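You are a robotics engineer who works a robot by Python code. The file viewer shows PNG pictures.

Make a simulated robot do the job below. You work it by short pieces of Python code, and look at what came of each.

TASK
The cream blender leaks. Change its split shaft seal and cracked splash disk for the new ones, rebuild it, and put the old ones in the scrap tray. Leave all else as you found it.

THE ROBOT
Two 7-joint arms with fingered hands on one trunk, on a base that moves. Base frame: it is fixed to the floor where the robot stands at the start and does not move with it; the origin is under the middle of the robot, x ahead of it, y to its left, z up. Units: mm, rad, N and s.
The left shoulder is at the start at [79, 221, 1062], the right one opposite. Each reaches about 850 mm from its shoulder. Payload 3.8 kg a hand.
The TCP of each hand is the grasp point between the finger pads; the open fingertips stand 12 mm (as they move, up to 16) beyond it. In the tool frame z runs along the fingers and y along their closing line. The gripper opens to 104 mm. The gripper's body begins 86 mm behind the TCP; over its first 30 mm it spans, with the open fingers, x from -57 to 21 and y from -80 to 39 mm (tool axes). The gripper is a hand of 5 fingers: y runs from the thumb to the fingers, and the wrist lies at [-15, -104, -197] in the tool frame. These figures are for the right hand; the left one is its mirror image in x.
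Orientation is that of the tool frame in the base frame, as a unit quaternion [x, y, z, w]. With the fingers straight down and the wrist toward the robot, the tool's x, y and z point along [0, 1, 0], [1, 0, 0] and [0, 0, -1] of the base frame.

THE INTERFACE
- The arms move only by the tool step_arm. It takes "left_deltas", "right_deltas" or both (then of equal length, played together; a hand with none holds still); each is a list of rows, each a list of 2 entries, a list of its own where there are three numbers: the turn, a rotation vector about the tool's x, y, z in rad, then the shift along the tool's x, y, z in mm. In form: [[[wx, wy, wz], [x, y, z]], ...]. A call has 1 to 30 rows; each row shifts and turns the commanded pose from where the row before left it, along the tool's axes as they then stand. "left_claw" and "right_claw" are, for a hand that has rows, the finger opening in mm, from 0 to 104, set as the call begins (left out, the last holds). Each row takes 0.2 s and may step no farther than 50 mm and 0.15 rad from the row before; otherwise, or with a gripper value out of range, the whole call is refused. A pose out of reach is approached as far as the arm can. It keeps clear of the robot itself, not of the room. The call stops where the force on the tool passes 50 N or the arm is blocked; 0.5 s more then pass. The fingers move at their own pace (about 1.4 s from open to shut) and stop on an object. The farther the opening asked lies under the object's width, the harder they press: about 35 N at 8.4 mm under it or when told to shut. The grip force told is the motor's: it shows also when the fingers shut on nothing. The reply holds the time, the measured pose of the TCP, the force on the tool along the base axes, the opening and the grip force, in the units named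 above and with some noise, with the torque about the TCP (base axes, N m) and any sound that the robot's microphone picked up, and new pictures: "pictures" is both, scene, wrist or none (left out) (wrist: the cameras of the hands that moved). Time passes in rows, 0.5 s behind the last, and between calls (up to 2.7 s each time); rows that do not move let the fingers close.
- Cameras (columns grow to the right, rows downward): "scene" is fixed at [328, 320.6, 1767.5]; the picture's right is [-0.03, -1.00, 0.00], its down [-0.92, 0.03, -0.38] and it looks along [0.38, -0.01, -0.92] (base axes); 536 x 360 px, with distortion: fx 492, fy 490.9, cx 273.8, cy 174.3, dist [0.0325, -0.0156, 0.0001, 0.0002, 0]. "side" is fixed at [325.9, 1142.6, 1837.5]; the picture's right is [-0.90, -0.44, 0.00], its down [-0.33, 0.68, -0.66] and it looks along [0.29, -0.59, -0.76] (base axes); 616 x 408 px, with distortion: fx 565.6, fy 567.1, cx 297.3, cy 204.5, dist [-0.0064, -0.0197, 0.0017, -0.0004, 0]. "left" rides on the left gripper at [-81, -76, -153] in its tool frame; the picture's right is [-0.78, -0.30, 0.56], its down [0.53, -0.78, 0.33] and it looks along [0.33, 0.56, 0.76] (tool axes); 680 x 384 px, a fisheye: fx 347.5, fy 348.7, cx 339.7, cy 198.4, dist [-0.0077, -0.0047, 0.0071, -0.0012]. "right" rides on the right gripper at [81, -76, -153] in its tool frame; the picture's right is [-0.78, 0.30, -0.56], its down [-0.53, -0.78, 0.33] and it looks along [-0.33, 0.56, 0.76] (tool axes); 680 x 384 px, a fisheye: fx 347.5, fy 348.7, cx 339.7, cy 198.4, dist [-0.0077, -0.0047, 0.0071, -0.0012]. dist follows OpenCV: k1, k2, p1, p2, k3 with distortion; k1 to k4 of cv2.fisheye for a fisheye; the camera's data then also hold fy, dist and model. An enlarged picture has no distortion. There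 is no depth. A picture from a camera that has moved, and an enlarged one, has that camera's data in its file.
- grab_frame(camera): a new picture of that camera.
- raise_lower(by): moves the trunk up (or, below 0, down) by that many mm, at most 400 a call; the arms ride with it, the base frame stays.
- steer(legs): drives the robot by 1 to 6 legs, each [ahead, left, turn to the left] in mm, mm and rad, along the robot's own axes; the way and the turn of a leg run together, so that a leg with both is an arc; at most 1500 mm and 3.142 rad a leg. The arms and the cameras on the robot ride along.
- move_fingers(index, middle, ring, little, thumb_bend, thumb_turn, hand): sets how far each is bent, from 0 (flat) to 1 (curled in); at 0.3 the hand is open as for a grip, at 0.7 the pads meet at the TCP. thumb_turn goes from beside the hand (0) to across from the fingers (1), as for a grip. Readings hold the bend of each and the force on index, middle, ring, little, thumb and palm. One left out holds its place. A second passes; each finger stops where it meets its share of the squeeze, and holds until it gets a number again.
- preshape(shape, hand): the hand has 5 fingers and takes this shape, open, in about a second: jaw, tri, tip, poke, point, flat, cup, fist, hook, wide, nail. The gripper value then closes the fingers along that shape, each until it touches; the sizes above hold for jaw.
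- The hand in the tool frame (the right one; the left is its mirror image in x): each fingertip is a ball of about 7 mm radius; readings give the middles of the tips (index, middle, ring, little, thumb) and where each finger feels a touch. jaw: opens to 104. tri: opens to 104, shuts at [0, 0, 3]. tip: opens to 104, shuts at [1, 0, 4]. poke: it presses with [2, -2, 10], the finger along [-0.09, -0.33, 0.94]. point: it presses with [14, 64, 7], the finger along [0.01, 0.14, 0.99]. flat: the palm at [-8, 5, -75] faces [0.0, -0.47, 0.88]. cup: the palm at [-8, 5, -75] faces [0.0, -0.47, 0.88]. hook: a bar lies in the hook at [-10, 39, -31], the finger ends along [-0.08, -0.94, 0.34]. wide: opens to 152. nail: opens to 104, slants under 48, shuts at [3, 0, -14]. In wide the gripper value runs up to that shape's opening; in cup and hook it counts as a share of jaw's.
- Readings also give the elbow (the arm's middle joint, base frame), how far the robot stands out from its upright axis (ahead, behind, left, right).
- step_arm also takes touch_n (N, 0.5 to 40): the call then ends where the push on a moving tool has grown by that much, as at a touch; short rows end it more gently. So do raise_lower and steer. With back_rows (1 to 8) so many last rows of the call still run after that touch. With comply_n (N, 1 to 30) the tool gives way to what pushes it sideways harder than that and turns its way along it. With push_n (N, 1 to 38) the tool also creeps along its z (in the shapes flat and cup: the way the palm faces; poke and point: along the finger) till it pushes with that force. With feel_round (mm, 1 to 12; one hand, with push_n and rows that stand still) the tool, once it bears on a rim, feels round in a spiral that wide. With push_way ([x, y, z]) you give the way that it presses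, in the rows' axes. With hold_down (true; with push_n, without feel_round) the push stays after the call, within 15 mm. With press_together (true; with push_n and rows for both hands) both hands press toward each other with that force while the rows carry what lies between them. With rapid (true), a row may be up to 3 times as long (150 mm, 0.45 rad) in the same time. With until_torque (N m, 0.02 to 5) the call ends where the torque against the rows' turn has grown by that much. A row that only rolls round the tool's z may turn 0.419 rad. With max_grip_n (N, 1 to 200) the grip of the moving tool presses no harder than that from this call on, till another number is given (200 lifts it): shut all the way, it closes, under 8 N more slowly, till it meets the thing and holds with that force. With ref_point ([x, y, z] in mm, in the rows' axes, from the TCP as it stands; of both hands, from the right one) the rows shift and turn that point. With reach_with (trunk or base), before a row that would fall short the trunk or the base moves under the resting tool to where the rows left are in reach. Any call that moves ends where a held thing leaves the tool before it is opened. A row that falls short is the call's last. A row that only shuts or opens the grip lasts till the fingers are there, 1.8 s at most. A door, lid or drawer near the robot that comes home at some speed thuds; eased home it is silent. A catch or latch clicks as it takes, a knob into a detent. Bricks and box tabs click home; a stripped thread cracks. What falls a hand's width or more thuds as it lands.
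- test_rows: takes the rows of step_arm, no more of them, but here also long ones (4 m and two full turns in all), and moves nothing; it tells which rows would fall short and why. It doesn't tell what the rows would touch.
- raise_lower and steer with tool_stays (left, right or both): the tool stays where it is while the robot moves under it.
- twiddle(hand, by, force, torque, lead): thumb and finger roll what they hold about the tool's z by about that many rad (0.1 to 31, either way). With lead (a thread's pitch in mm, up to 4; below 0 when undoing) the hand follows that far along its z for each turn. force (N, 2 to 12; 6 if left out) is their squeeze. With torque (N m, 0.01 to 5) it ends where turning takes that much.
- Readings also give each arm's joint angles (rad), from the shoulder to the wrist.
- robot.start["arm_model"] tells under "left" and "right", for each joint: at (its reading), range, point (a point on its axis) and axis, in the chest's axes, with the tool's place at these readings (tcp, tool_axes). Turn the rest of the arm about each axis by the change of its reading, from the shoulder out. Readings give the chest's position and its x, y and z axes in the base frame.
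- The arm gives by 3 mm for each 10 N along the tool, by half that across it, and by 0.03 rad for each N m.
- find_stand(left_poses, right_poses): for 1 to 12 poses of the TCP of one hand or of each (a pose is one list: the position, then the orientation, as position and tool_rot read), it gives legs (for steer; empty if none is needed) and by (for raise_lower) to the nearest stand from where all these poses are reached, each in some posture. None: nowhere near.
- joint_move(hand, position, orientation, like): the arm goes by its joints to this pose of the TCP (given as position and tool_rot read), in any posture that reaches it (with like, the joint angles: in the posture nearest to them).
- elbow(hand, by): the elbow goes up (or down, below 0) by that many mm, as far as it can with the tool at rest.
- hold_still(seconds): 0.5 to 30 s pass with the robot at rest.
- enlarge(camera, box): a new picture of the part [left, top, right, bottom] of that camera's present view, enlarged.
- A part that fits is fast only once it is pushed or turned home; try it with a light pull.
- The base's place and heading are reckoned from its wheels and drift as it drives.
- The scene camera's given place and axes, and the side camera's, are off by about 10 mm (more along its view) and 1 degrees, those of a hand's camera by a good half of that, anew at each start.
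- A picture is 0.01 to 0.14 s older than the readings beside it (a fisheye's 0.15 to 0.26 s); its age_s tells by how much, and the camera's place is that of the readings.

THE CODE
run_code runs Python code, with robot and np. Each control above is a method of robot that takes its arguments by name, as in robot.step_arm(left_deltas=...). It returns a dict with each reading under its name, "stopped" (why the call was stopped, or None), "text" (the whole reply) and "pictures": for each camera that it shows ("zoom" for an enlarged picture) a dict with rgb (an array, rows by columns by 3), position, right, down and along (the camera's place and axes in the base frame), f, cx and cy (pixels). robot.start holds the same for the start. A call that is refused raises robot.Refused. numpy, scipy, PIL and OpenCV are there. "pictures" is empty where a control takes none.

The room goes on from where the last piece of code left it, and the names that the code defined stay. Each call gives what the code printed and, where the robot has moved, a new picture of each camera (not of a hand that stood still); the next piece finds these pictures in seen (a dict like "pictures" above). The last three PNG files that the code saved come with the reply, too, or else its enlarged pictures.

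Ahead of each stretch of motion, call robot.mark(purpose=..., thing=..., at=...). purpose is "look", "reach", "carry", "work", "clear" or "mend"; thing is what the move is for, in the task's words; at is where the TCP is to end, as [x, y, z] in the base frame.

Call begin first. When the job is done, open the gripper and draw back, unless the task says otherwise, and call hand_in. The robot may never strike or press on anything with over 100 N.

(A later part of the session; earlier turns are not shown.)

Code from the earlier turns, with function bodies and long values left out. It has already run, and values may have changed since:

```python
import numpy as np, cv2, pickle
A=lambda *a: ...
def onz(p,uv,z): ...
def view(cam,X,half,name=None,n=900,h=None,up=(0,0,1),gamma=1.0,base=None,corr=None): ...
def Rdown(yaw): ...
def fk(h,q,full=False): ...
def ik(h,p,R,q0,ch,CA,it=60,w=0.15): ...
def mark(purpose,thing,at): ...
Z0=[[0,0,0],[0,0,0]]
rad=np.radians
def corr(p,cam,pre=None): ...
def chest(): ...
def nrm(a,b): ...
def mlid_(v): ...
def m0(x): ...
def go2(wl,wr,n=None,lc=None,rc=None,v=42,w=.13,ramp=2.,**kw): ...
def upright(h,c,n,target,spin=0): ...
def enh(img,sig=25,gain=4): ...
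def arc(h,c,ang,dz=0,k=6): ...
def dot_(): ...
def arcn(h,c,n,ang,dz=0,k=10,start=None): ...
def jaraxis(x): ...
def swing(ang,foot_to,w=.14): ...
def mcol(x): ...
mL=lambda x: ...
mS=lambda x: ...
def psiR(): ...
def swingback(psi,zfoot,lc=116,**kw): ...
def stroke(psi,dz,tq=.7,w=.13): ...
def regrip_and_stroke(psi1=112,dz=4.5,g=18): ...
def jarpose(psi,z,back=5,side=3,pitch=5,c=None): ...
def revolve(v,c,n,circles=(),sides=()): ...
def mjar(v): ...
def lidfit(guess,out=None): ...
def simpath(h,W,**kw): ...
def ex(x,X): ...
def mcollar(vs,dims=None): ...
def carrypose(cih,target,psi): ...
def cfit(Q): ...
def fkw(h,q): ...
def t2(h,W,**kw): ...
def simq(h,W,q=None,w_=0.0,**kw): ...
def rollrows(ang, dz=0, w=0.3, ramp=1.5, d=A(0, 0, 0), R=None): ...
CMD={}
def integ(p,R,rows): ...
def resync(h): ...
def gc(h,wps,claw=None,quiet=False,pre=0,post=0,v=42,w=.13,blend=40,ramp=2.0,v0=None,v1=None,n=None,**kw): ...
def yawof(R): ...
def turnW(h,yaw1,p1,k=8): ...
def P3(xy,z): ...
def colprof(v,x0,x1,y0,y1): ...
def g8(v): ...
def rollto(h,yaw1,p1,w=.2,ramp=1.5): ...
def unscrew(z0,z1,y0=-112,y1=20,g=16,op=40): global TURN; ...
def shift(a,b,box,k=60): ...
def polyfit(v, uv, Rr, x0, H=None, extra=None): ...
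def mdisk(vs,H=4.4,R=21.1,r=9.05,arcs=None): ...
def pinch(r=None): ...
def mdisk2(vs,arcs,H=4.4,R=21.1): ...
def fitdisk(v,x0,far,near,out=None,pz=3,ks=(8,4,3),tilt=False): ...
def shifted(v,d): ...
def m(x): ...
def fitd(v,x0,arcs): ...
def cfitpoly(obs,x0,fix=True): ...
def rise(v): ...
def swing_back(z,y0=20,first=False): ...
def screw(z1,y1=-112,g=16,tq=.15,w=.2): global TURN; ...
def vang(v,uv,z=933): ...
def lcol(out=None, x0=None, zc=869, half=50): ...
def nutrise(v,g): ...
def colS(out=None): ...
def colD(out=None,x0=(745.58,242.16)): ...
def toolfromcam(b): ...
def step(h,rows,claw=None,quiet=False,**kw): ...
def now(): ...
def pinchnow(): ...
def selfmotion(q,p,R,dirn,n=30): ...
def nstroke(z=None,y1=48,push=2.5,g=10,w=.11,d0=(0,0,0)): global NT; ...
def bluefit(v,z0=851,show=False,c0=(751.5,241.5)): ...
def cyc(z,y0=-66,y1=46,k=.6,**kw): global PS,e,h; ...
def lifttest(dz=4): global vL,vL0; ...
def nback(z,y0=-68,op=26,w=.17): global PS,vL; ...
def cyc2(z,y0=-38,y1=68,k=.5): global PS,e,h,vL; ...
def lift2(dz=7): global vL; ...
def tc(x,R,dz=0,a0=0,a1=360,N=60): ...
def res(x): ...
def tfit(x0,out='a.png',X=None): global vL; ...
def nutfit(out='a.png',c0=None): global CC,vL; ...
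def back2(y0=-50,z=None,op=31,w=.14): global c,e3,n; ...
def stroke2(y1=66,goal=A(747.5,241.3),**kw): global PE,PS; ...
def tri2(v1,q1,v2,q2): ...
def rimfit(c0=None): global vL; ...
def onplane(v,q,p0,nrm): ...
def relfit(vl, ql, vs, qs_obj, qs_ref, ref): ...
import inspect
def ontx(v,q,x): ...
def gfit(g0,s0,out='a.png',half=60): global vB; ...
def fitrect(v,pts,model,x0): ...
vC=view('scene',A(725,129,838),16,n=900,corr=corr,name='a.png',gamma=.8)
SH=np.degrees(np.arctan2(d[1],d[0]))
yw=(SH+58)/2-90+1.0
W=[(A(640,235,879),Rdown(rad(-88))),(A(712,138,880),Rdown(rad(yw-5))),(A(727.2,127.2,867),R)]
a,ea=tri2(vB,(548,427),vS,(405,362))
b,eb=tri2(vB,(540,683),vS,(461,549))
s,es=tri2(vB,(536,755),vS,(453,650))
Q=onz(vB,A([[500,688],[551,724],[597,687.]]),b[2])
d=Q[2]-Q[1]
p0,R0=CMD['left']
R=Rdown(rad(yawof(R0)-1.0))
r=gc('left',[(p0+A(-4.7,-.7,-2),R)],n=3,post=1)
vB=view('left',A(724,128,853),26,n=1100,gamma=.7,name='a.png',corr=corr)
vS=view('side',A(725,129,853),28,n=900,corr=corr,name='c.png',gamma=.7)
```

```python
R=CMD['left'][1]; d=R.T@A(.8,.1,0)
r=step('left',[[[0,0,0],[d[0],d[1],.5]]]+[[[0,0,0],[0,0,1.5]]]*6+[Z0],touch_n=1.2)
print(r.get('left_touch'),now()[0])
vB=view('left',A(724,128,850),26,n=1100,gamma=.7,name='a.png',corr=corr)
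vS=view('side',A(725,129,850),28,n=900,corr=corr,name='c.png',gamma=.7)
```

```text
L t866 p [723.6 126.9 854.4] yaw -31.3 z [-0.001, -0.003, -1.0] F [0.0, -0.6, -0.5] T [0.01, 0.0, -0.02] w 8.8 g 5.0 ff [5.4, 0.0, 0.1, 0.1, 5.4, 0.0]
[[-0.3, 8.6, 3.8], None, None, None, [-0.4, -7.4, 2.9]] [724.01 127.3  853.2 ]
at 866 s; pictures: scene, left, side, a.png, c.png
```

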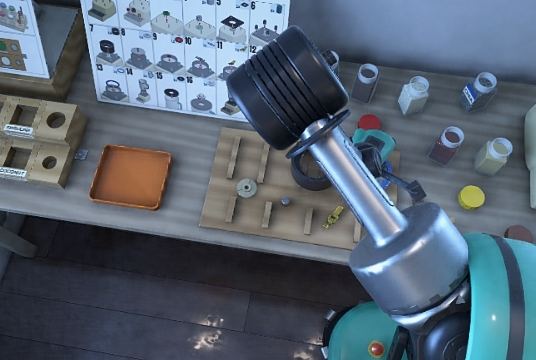

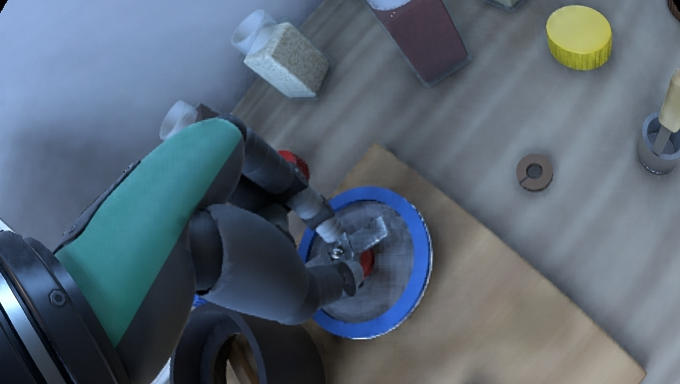

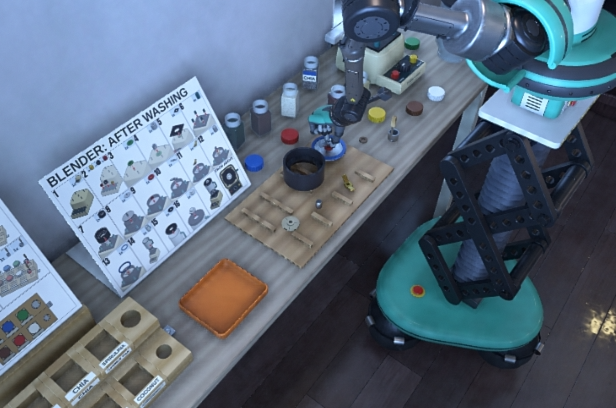

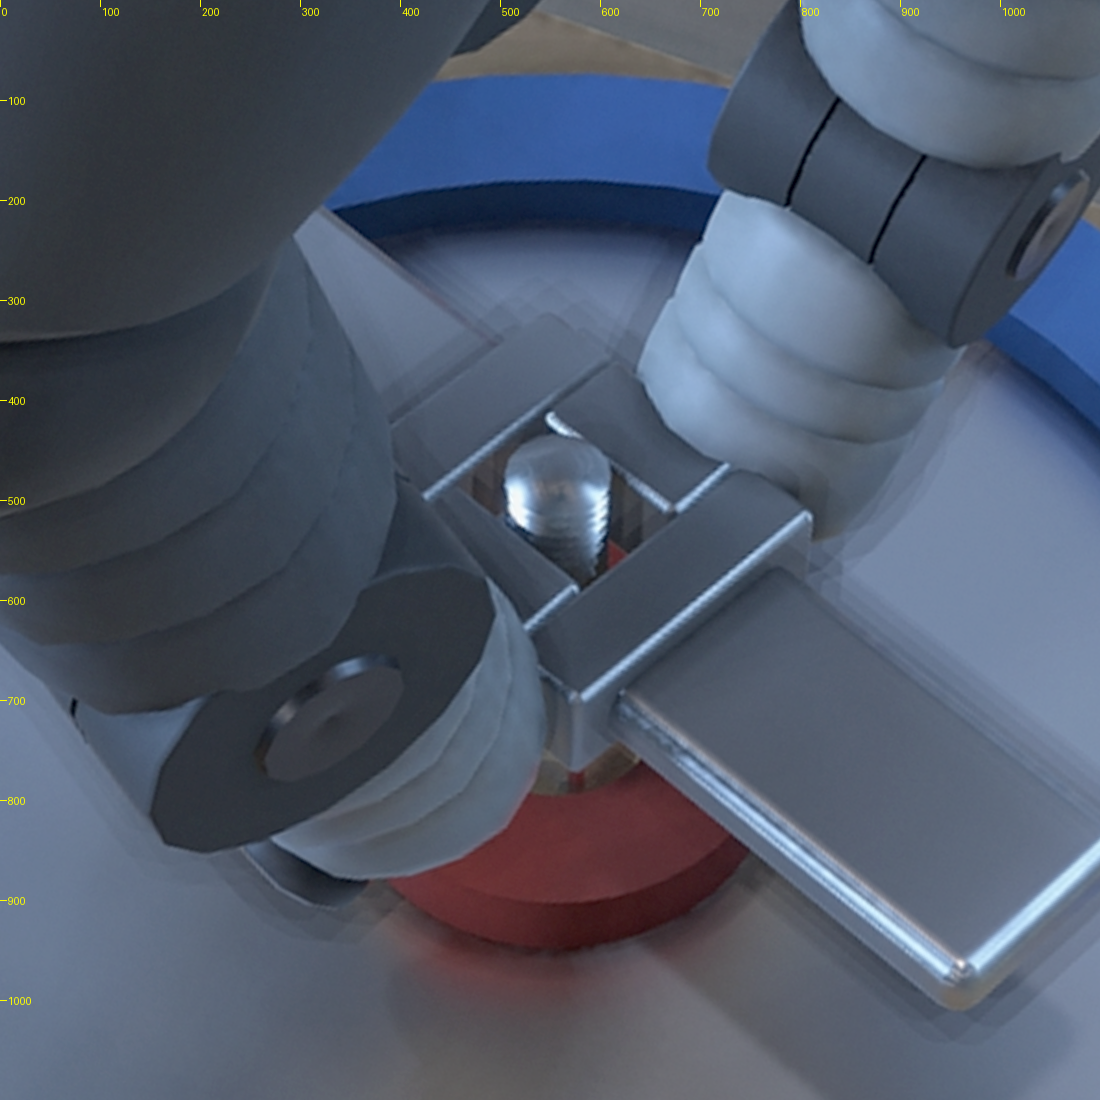

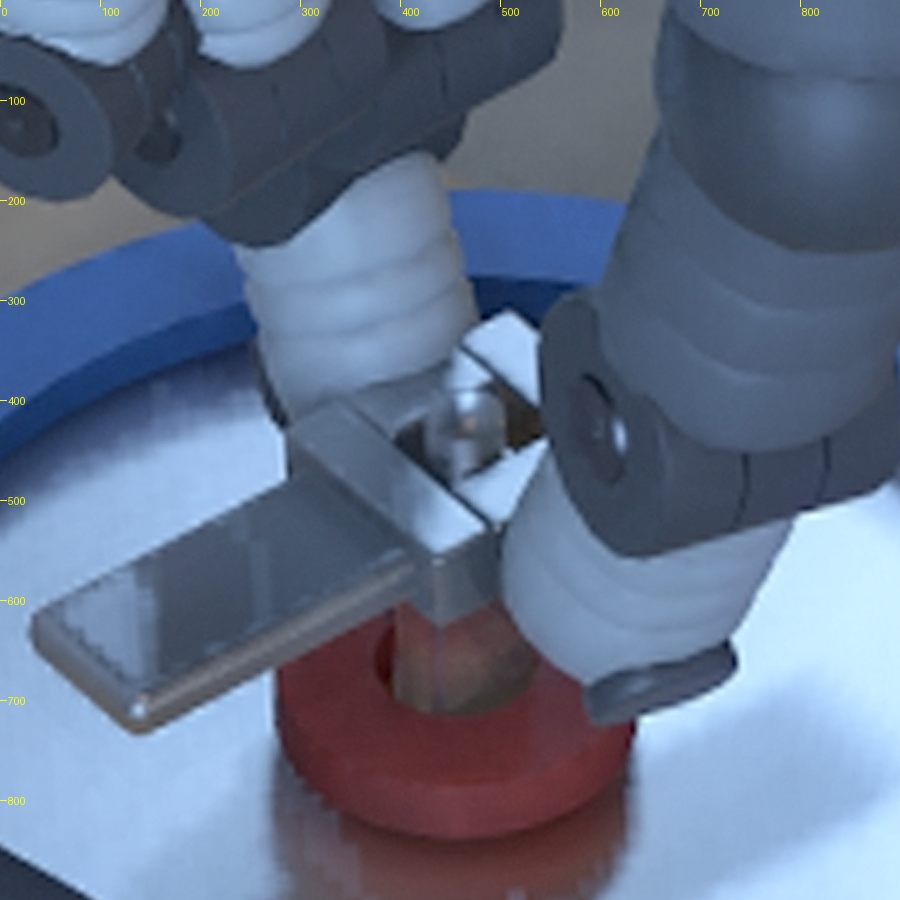

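```python
R=CMD['left'][1]; d=R.T@A(.55,.45,0)
r=step('left',[[[0,0,0],[d[0],d[1],.5]]]+[[[0,0,0],[0,0,1.2]]]*10+[Z0],touch_n=1.2)
print(r.get('left_touch'),now()[0])
vB=view('left',A(724,128,843),34,n=1100,gamma=.7,name='a.png',corr=corr)
vS=view('side',A(725,129,843),36,n=900,corr=corr,name='c.png',gamma=.7)
```

```text
L t869 p [723.9 127.9 844.5] yaw -31.3 z [0.0, -0.004, -1.0] F [-0.4, 0.0, 0.2] T [-0.02, -0.01, -0.02] w 8.5 g 5.1 ff [6.4, 0.0, 0.1, 0.0, 5.7, 0.0]
[[-1.7, 8.1, 5.4], None, None, None, [-0.1, -7.7, 3.2]] [724.32 128.47 844.35]
at 869 s; pictures: scene, left, side, a.png, c.png
```

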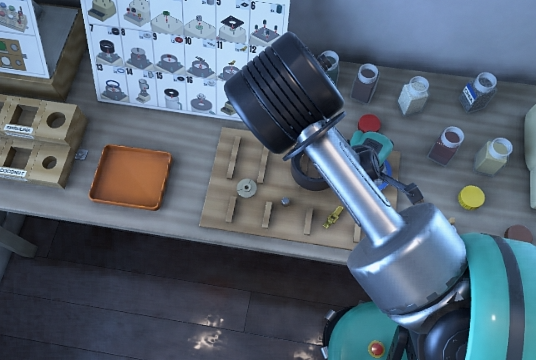

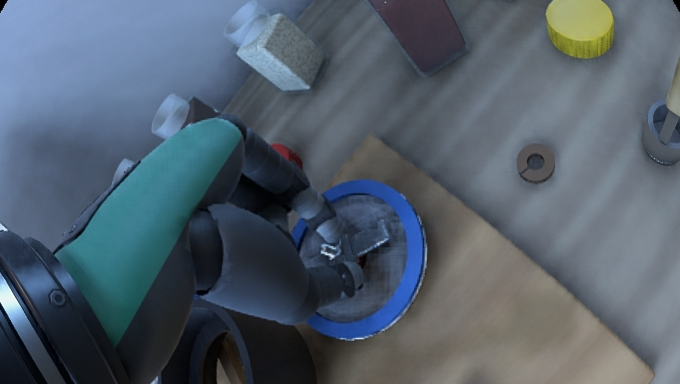

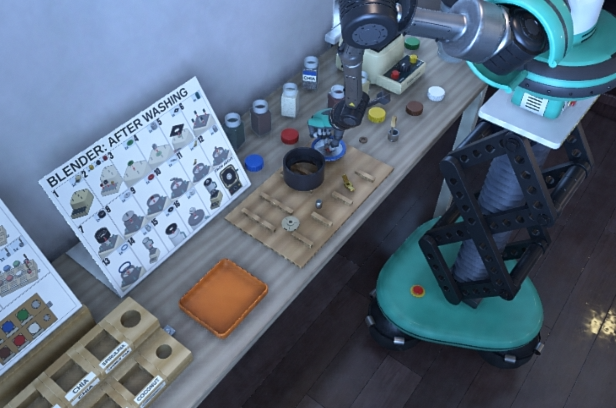

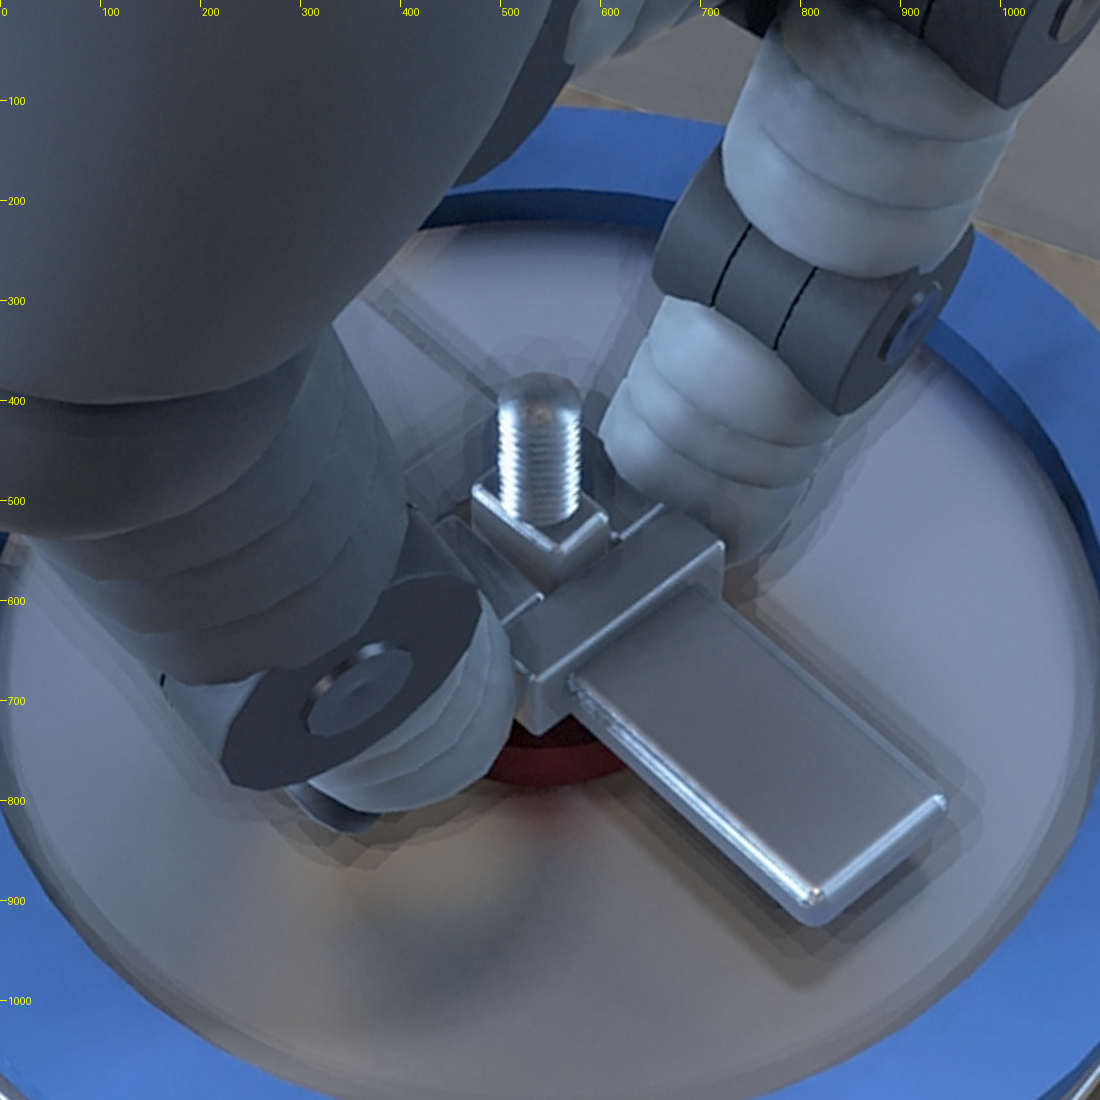

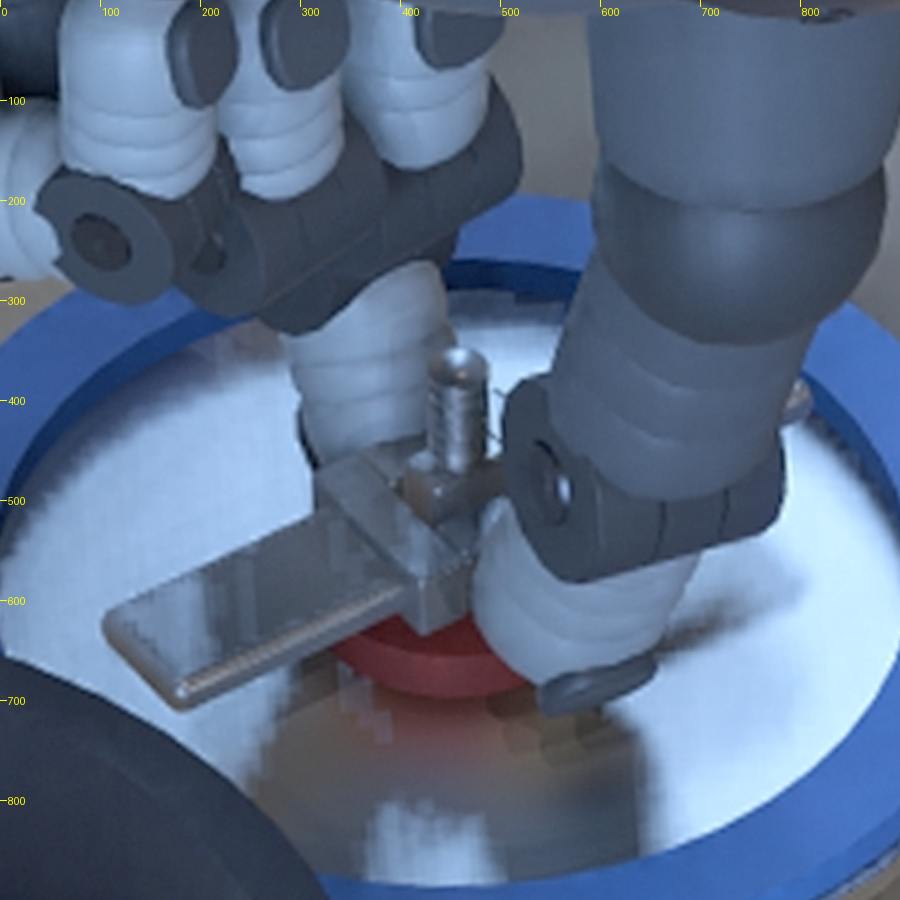

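```python
mark('clear','silver blade',[724,128,875])
r=step('left',[Z0,Z0]+[[[0,0,0],[0,0,-d]] for d in (3,7,9,7,4)],claw=28)
vB=view('left',A(724,128,840),36,n=1100,gamma=.7,name='a.png',corr=corr)
vS=view('side',A(725,129,840),38,n=900,corr=corr,name='c.png',gamma=.7)
R=Rdown(rad(-43))
W=[(A(650,195,868),Rdown(rad(-41))),(A(634.7,209,836),R)]
print(t2('left',W+[(A(634.7,209,819),R)]))
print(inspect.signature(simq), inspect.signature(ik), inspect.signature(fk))
```

```text
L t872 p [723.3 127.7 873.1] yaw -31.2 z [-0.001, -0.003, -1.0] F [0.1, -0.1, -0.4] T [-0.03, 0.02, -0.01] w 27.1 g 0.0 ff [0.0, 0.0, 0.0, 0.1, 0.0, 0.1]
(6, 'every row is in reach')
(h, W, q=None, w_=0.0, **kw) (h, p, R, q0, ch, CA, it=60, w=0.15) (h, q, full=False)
at 872 s; pictures: scene, left, side, a.png, c.png
```

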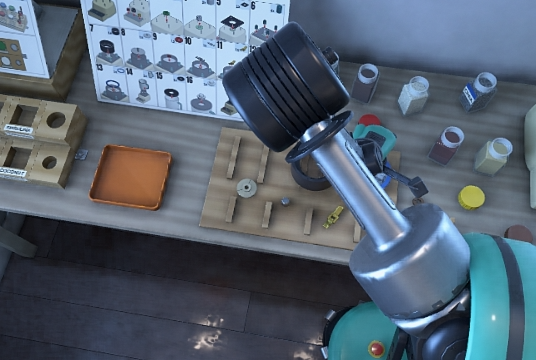

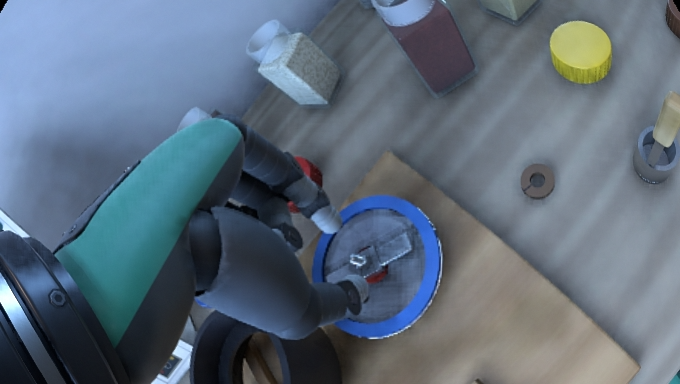

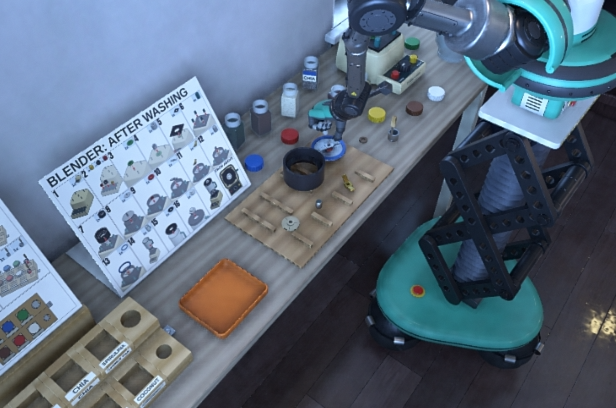

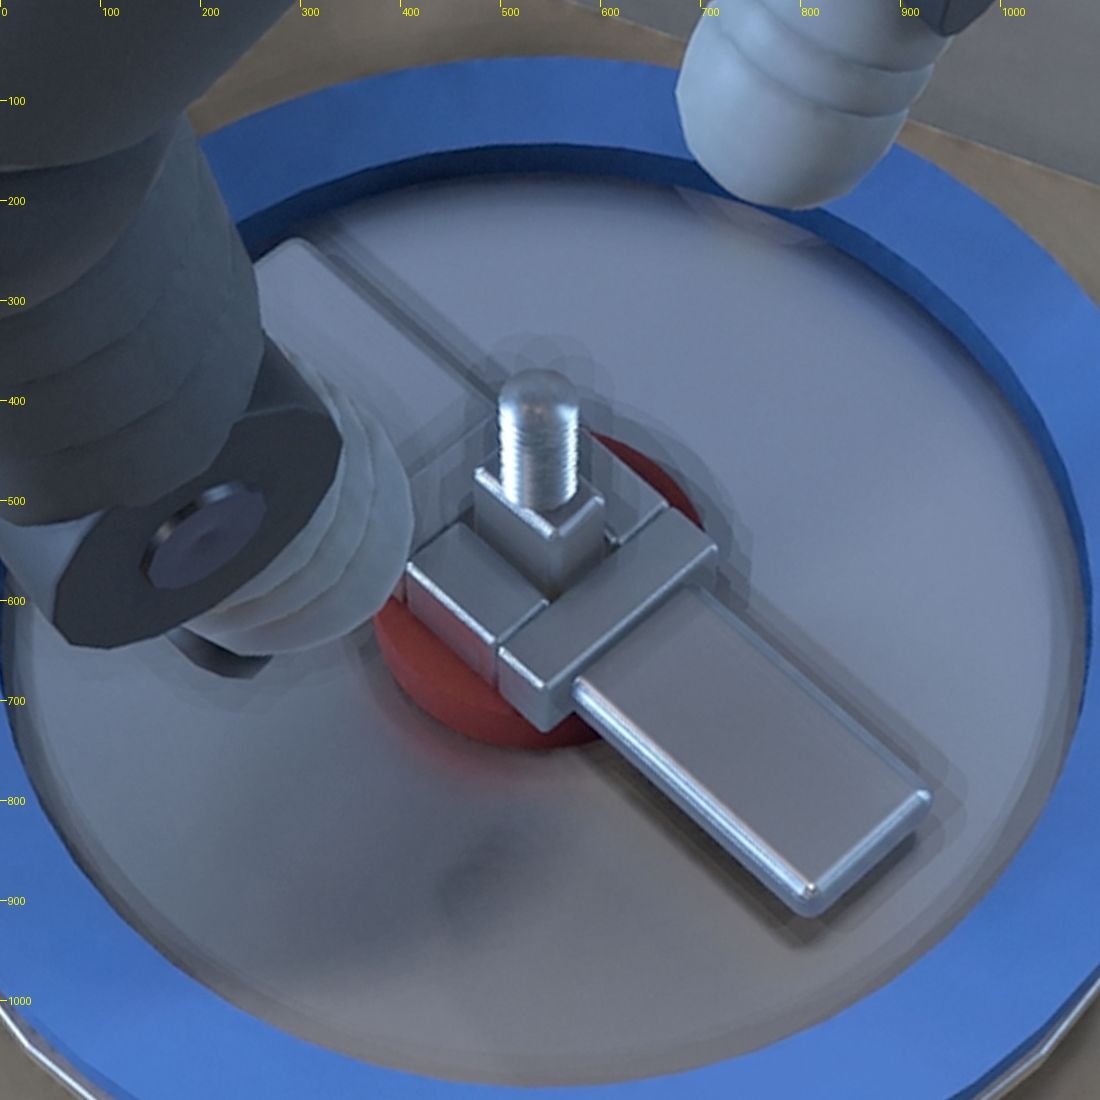

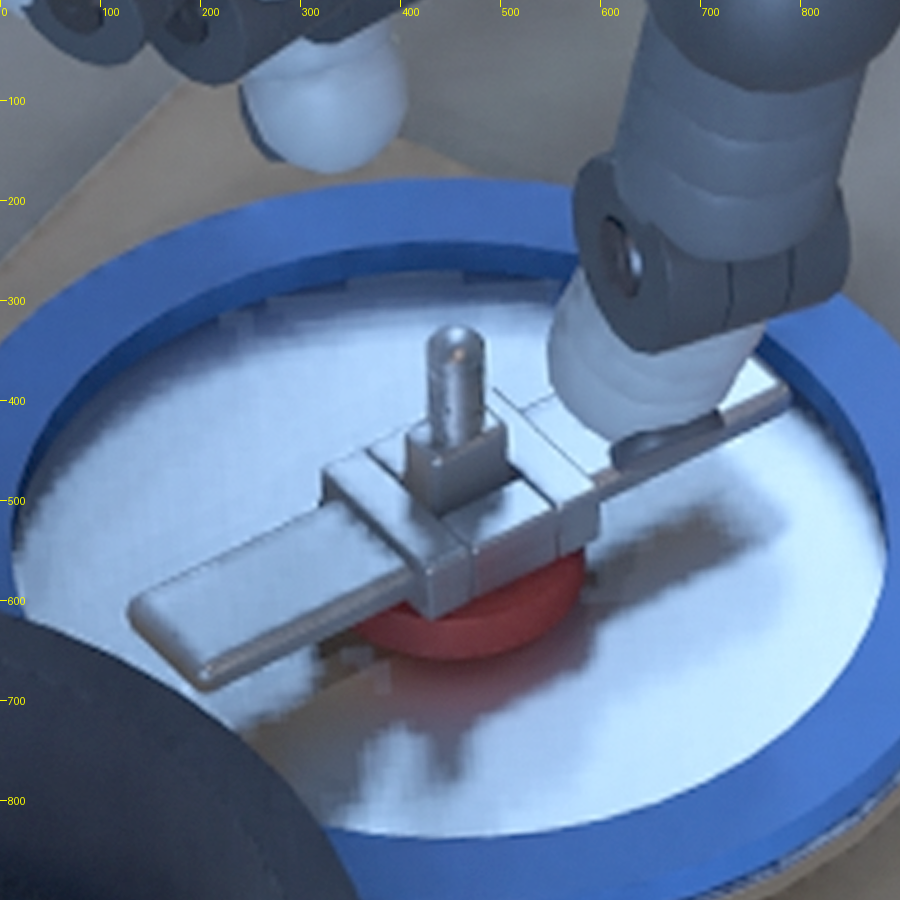

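```python
mark('reach','gold blade',[633,209,821])
W=[(A(648,195,868),Rdown(rad(-41))),(A(632.5,209,834),R)]
r=gc('left',W,claw=68,v=26,blend=25,post=1)
print(r['left_fingertips'],pinchnow(),r['left_joint angles'],r['left_elbow'])
vB=view('left',A(633,209,818),55,n=1100,gamma=.7,name='a.png',corr=corr)
vS=view('side',A(633,210,820),55,n=1000,corr=corr,name='c.png',gamma=.7)
```

```text
L t874 p [633.7 209.6 834.1] yaw -43.0 z [-0.005, 0.002, -1.0] F [-0.9, 1.1, 0.2] T [-0.01, -0.03, 0.0] w 69.0 g 0.0 ff [0.0, 0.0, 0.0, 0.0, 0.1, 0.0]
[[-0.4, 40.1, 4.4], [8.9, -4.1, -47.1], [25.3, -7.1, -55.9], [36.6, -8.4, -62.0], [0.5, -41.3, 2.8]] [633.81 212.16 829.32] [-0.351, 1.946, -0.737, 2.21, 2.066, 0.274, -0.71] [496.0, 408.2, 1332.9]
at 874 s; pictures: scene, left, side, a.png, c.png
```

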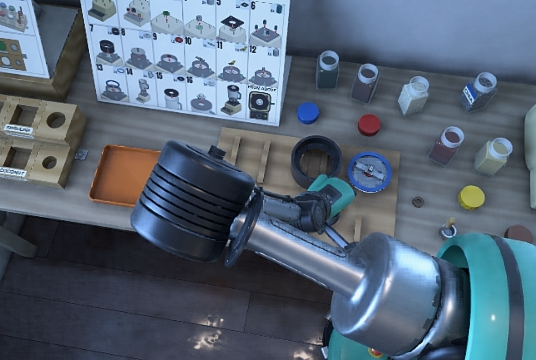

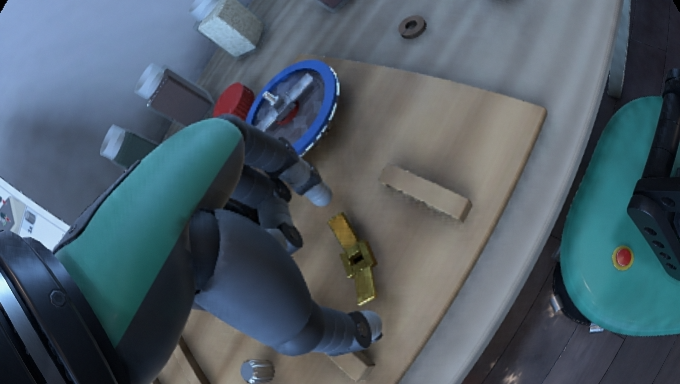

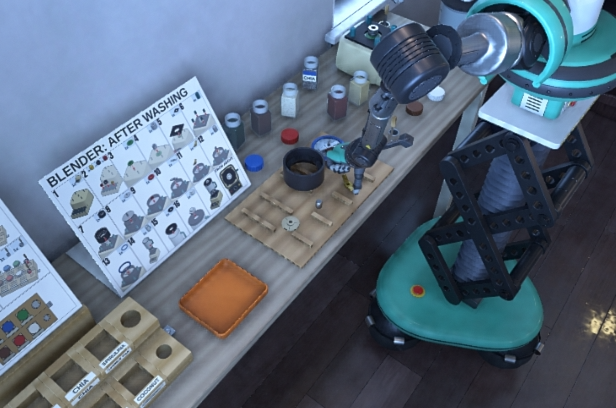

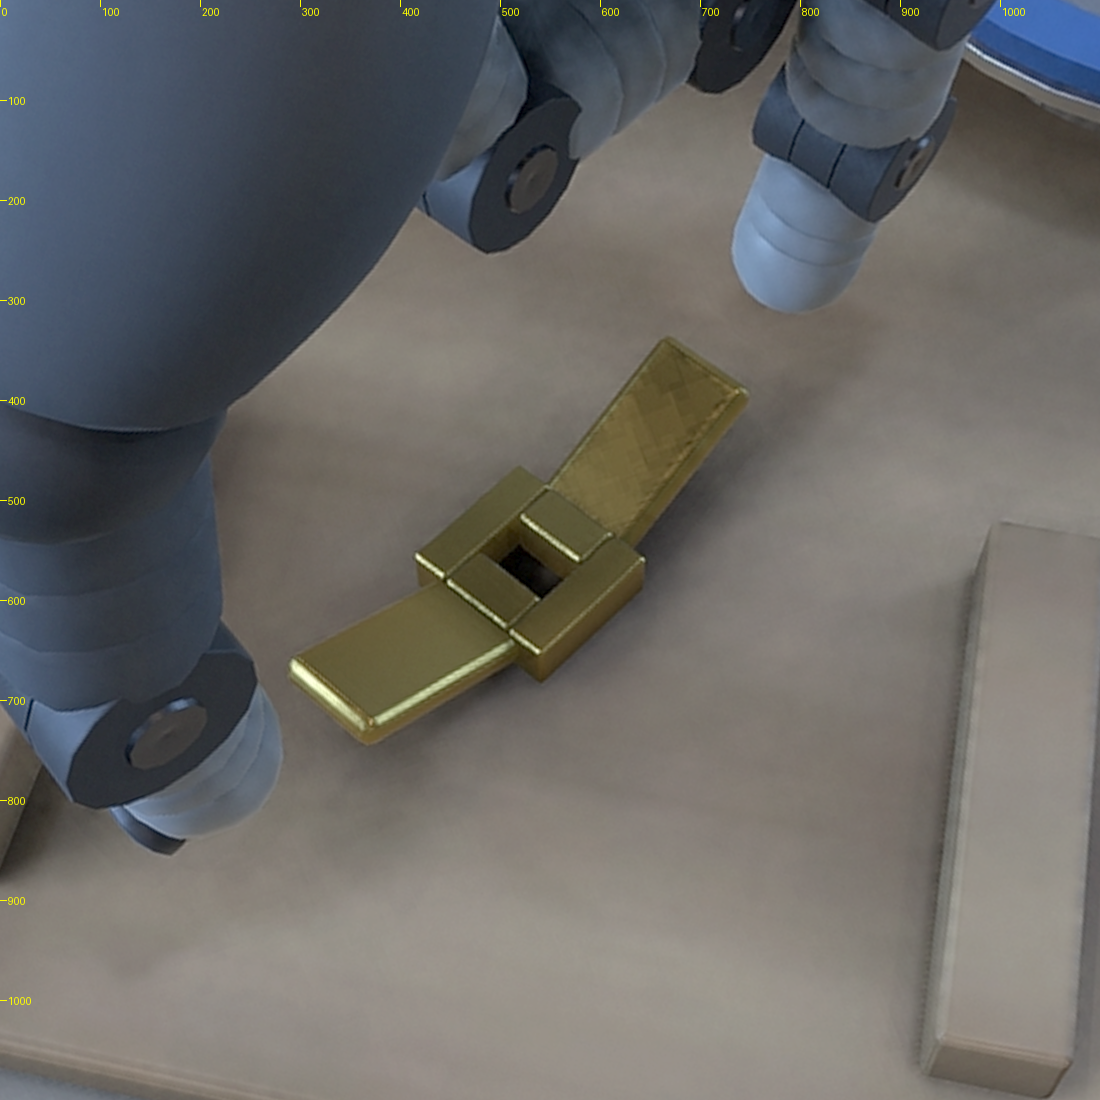

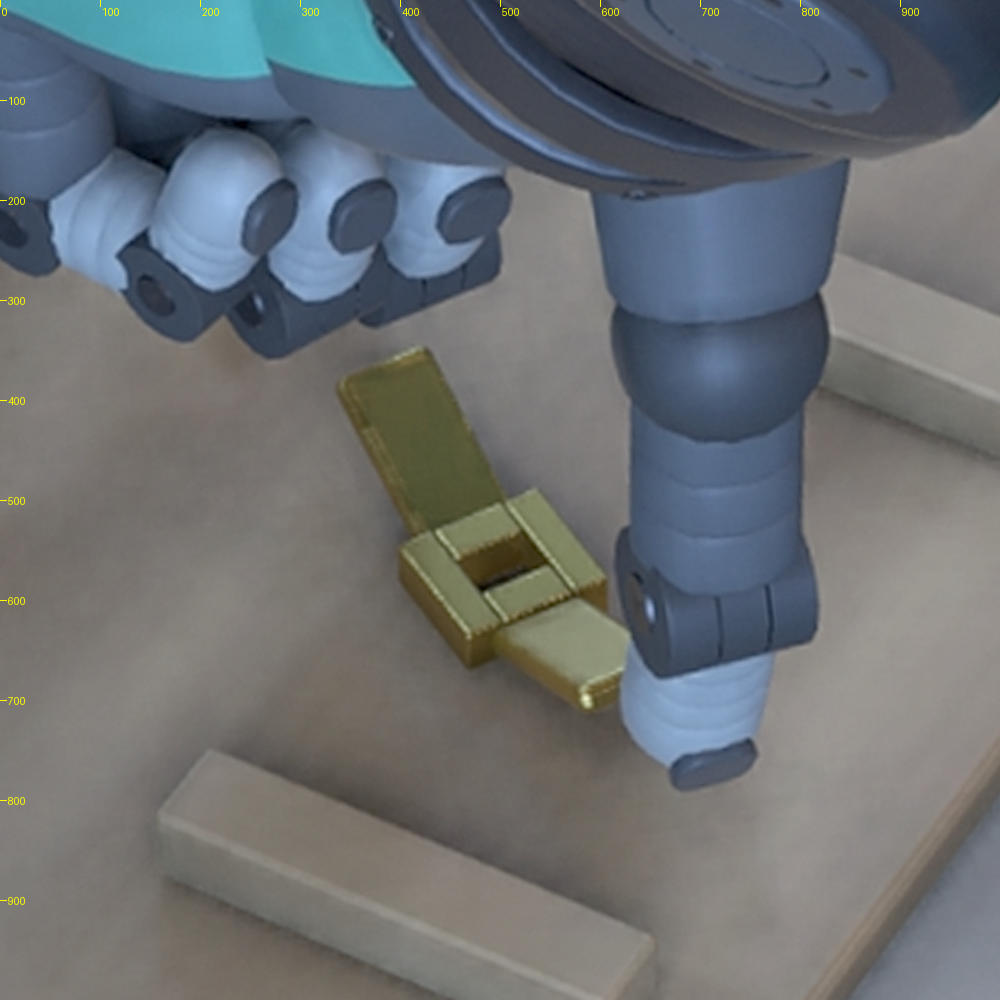

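```python
p,Rn=now(); pn=pinchnow(); T=p+A(r['left_fingertips'])@Rn.T
a,ea=tri2(vB,(530,559),vS,(503,562)); t,et=tri2(vB,(203,760),vS,(690,700)); print(a,ea,t,et,T[4],pn)
X,f=relfit(vB,(530,559),vS,(503,562),(690,700),T[4]); print(X,f,Rn.T@(X-pn))
for z in (811.8,812.8,813.8):
    X=onz(vB,A([[530,559.]]),z)[0]; print(X,Rn.T@(X-pn))
Q=onz(vB,A([[668,338],[748,391],[292,665],[371,727.]]),818.5); d=Q[0]+Q[1]-Q[2]-Q[3]; print(np.degrees(np.arctan2(d[1],d[0])),np.linalg.norm(d)/2,Q.mean(0),yawof(Rn))
Q=onz(vB,A([[520,468],[645,560],[540,655],[416,557.]]),812.8); print([np.linalg.norm(Q[i]-Q[i-1]).round(2) for i in range(4)])
```

```text
[633.2  211.48 813.16] 3.151715430635216 [602.51 238.99 828.43] 2.1598862002751407 [604.35 240.24 830.29] [633.81 212.16 829.32]
[635.44 211.04 812.49] [0.18 0.21] [ 0.33  2.02 16.83]
[635.88 211.06 811.8 ] [ 0.65  2.34 17.51]
[635.23 211.04 812.8 ] [ 0.19  1.87 16.52]
[634.58 211.02 813.8 ] [-0.28  1.41 15.52]
-42.27161231856181 55.0424580438318 [636.13 211.01 818.5 ] -42.99897940533908
[np.float64(15.49), np.float64(17.42), np.float64(15.61), np.float64(17.32)]
at 874 s; pictures: none, as the robot has not moved
```

```python
r=step('left',[[[0,0,-rad(.6)],[.3,1.6,3]],[[0,0,0],[0,0,3.5]],[[0,0,0],[0,0,3]]]+[[[0,0,0],[0,0,1.2]]]*6,claw=64,touch_n=1.2)
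print(r.get('left_touch'),r['left_fingertips'],pinchnow())
vB=view('left',A(635,211,816),50,n=1100,gamma=.7,name='a.png',corr=corr)
vS=view('side',A(633,210,818),50,n=1000,corr=corr,name='c.png',gamma=.7)
```

```text
L t876 p [634.3 209.2 819.9] yaw -42.7 z [-0.004, 0.0, -1.0] F [0.3, 0.4, -0.1] T [0.02, 0.02, 0.02] w 64.6 g 0.0 ff [0.0, 0.0, 0.0, 0.0, 0.1, 0.0]
   stopped: stopped in row 9 (left hand): the force on the tool changed by as much as was asked; the commanded pose now lies on the row's line, as far along as the tool got []
None [[0.1, 38.8, 4.0], [8.9, -4.1, -47.1], [24.9, -7.4, -54.9], [35.7, -8.6, -62.5], [0.3, -39.7, 2.6]] [634.4  210.41 816.4 ]
at 876 s; pictures: scene, left, side, a.png, c.png
```

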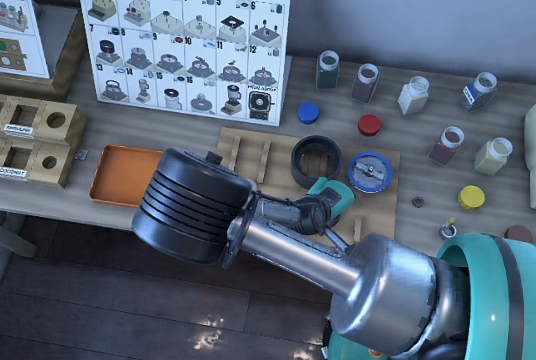

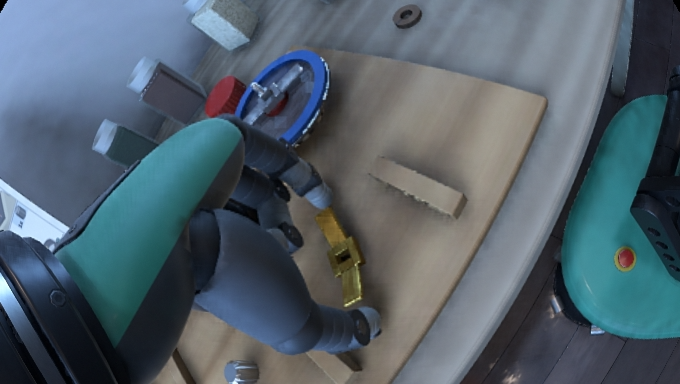

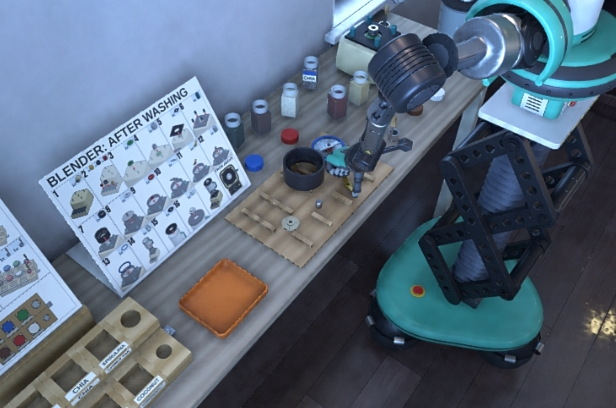

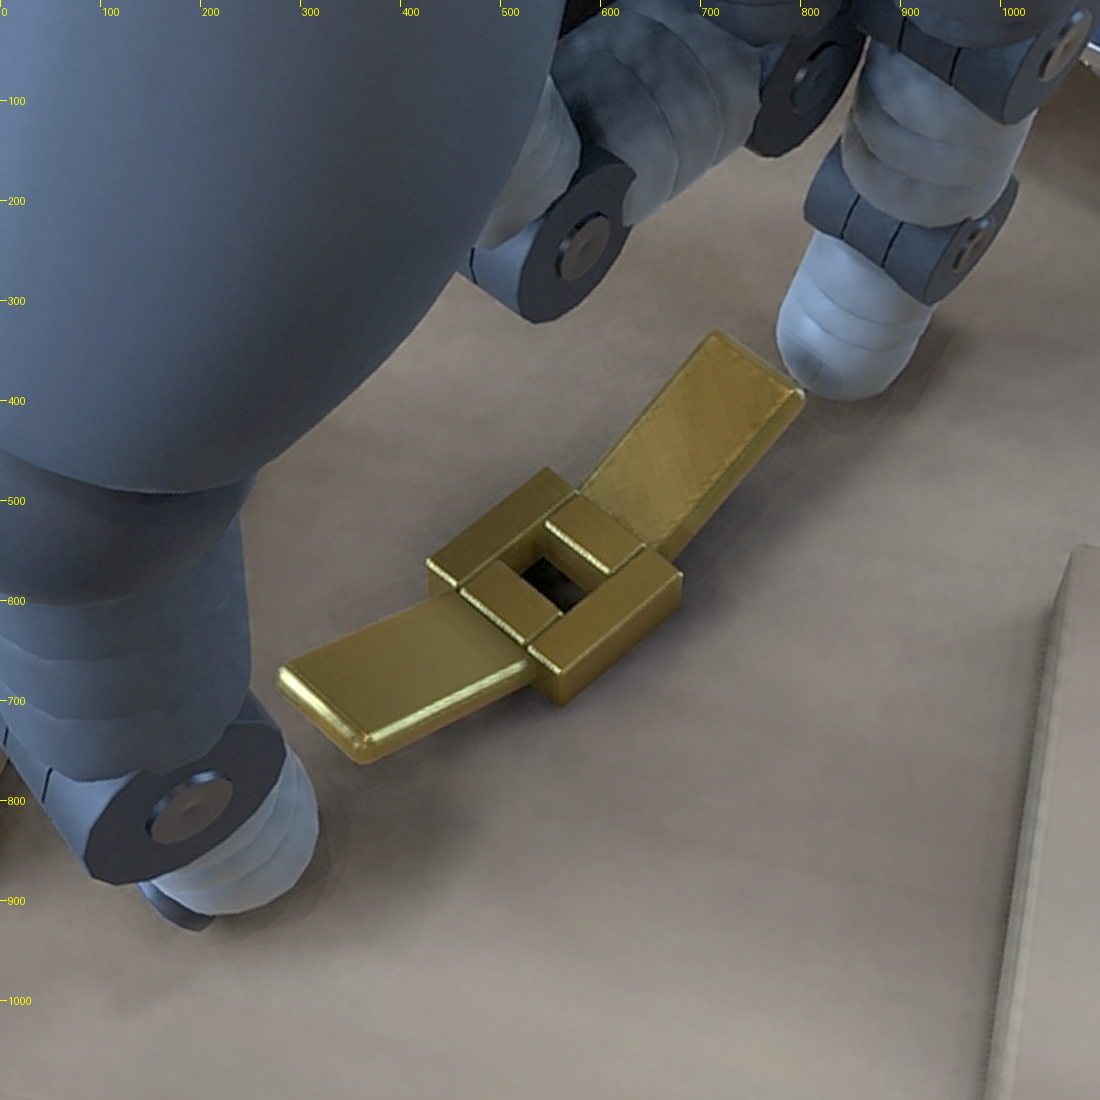

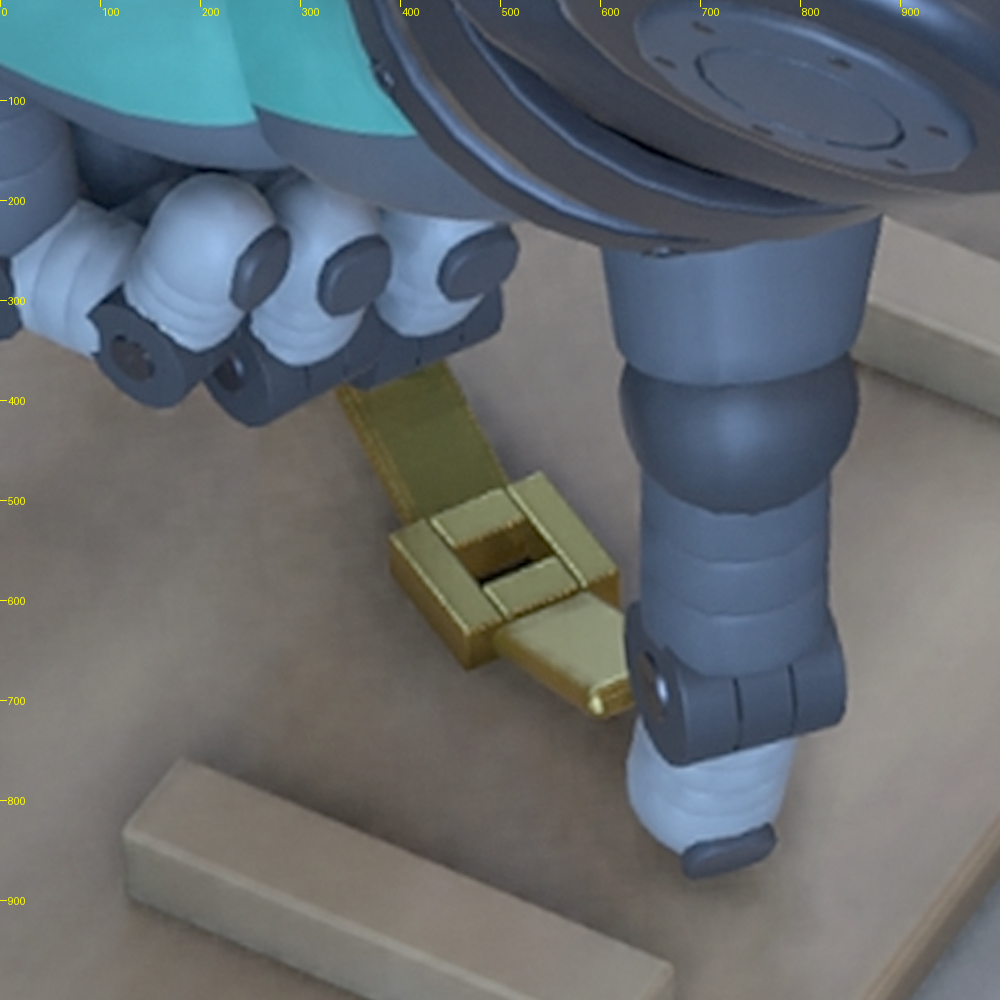

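```python
p,Rn=now(); pn=pinchnow(); T=p+A(r['left_fingertips'])@Rn.T
X,f=relfit(vB,(555,567),vS,(504,555),(706,778),T[4]); print(X,f,Rn.T@(X-pn))
X2=onz(vB,A([[555,567.]]),pn[2]-3.7)[0]; e=Rn.T@((X+X2)/2-pn); print(X2,Rn.T@(X2-pn),e)
```

```text
[635.41 210.51 812.7 ] [0.48 0.58] [0.77 0.69 3.69]
[635.42 210.51 812.7 ] [0.77 0.69 3.7 ] [0.77 0.69 3.69]
at 876 s; pictures: none, as the robot has not moved
```

```python
r=step('left',[[[0,0,0],[.6,.2,-.2]],Z0,Z0,Z0],claw=0,max_grip_n=4.5)
print(r.get('left_touch'),r['left_fingertips'])
if 45<r['left_gripper_width']<60:
    mark('carry','gold blade',[724,128,872])
    r=step('left',[[[0,0,0],[0,0,-d]] for d in (2,5,8,8,5,2)]+[Z0])
    print(r.get('left_touch'),r['left_fingertips'])
pn=pinchnow()
vB=view('left',pn-A(0,0,3),45,n=1100,gamma=.7,name='a.png',corr=corr)
vS=view('side',pn-A(2,0,3),45,n=1000,corr=corr,name='b.png',gamma=.7)
vC=view('scene',A(725,129,838),36,n=900,corr=corr,name='c.png',gamma=.8)
```

```text
L t878 p [634.5 209.4 820. ] yaw -42.7 z [-0.004, 0.0, -1.0] F [-0.3, 0.0, 0.3] T [0.0, 0.02, 0.01] w 51.9 g 4.6 ff [3.8, 0.0, 0.1, 0.0, 4.2, 0.0]
[[-0.1, 28.4, 1.1], None, None, None, [0.5, -30.1, 1.1]] [[-0.1, 32.1, 4.1], [9.8, -3.5, -54.3], [25.0, -6.5, -62.1], [37.1, -6.1, -68.2], [-0.5, -36.3, 2.4]]
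L t879 p [636.3 210.3 849.4] yaw -42.7 z [-0.004, 0.0, -1.0] F [-0.7, -0.1, -0.7] T [0.01, 0.0, 0.02] w 51.9 g 4.5 ff [3.8, 0.0, 0.0, 0.0, 4.1, 0.1]
[[0.0, 28.0, 1.0], None, None, None, [-0.1, -29.0, 1.7]] [[-0.1, 32.1, 4.1], [9.4, -4.2, -56.3], [24.9, -5.8, -63.1], [36.9, -5.9, -69.4], [-0.5, -36.3, 2.4]]
at 879 s; pictures: scene, left, side, a.png, b.png, c.png
```

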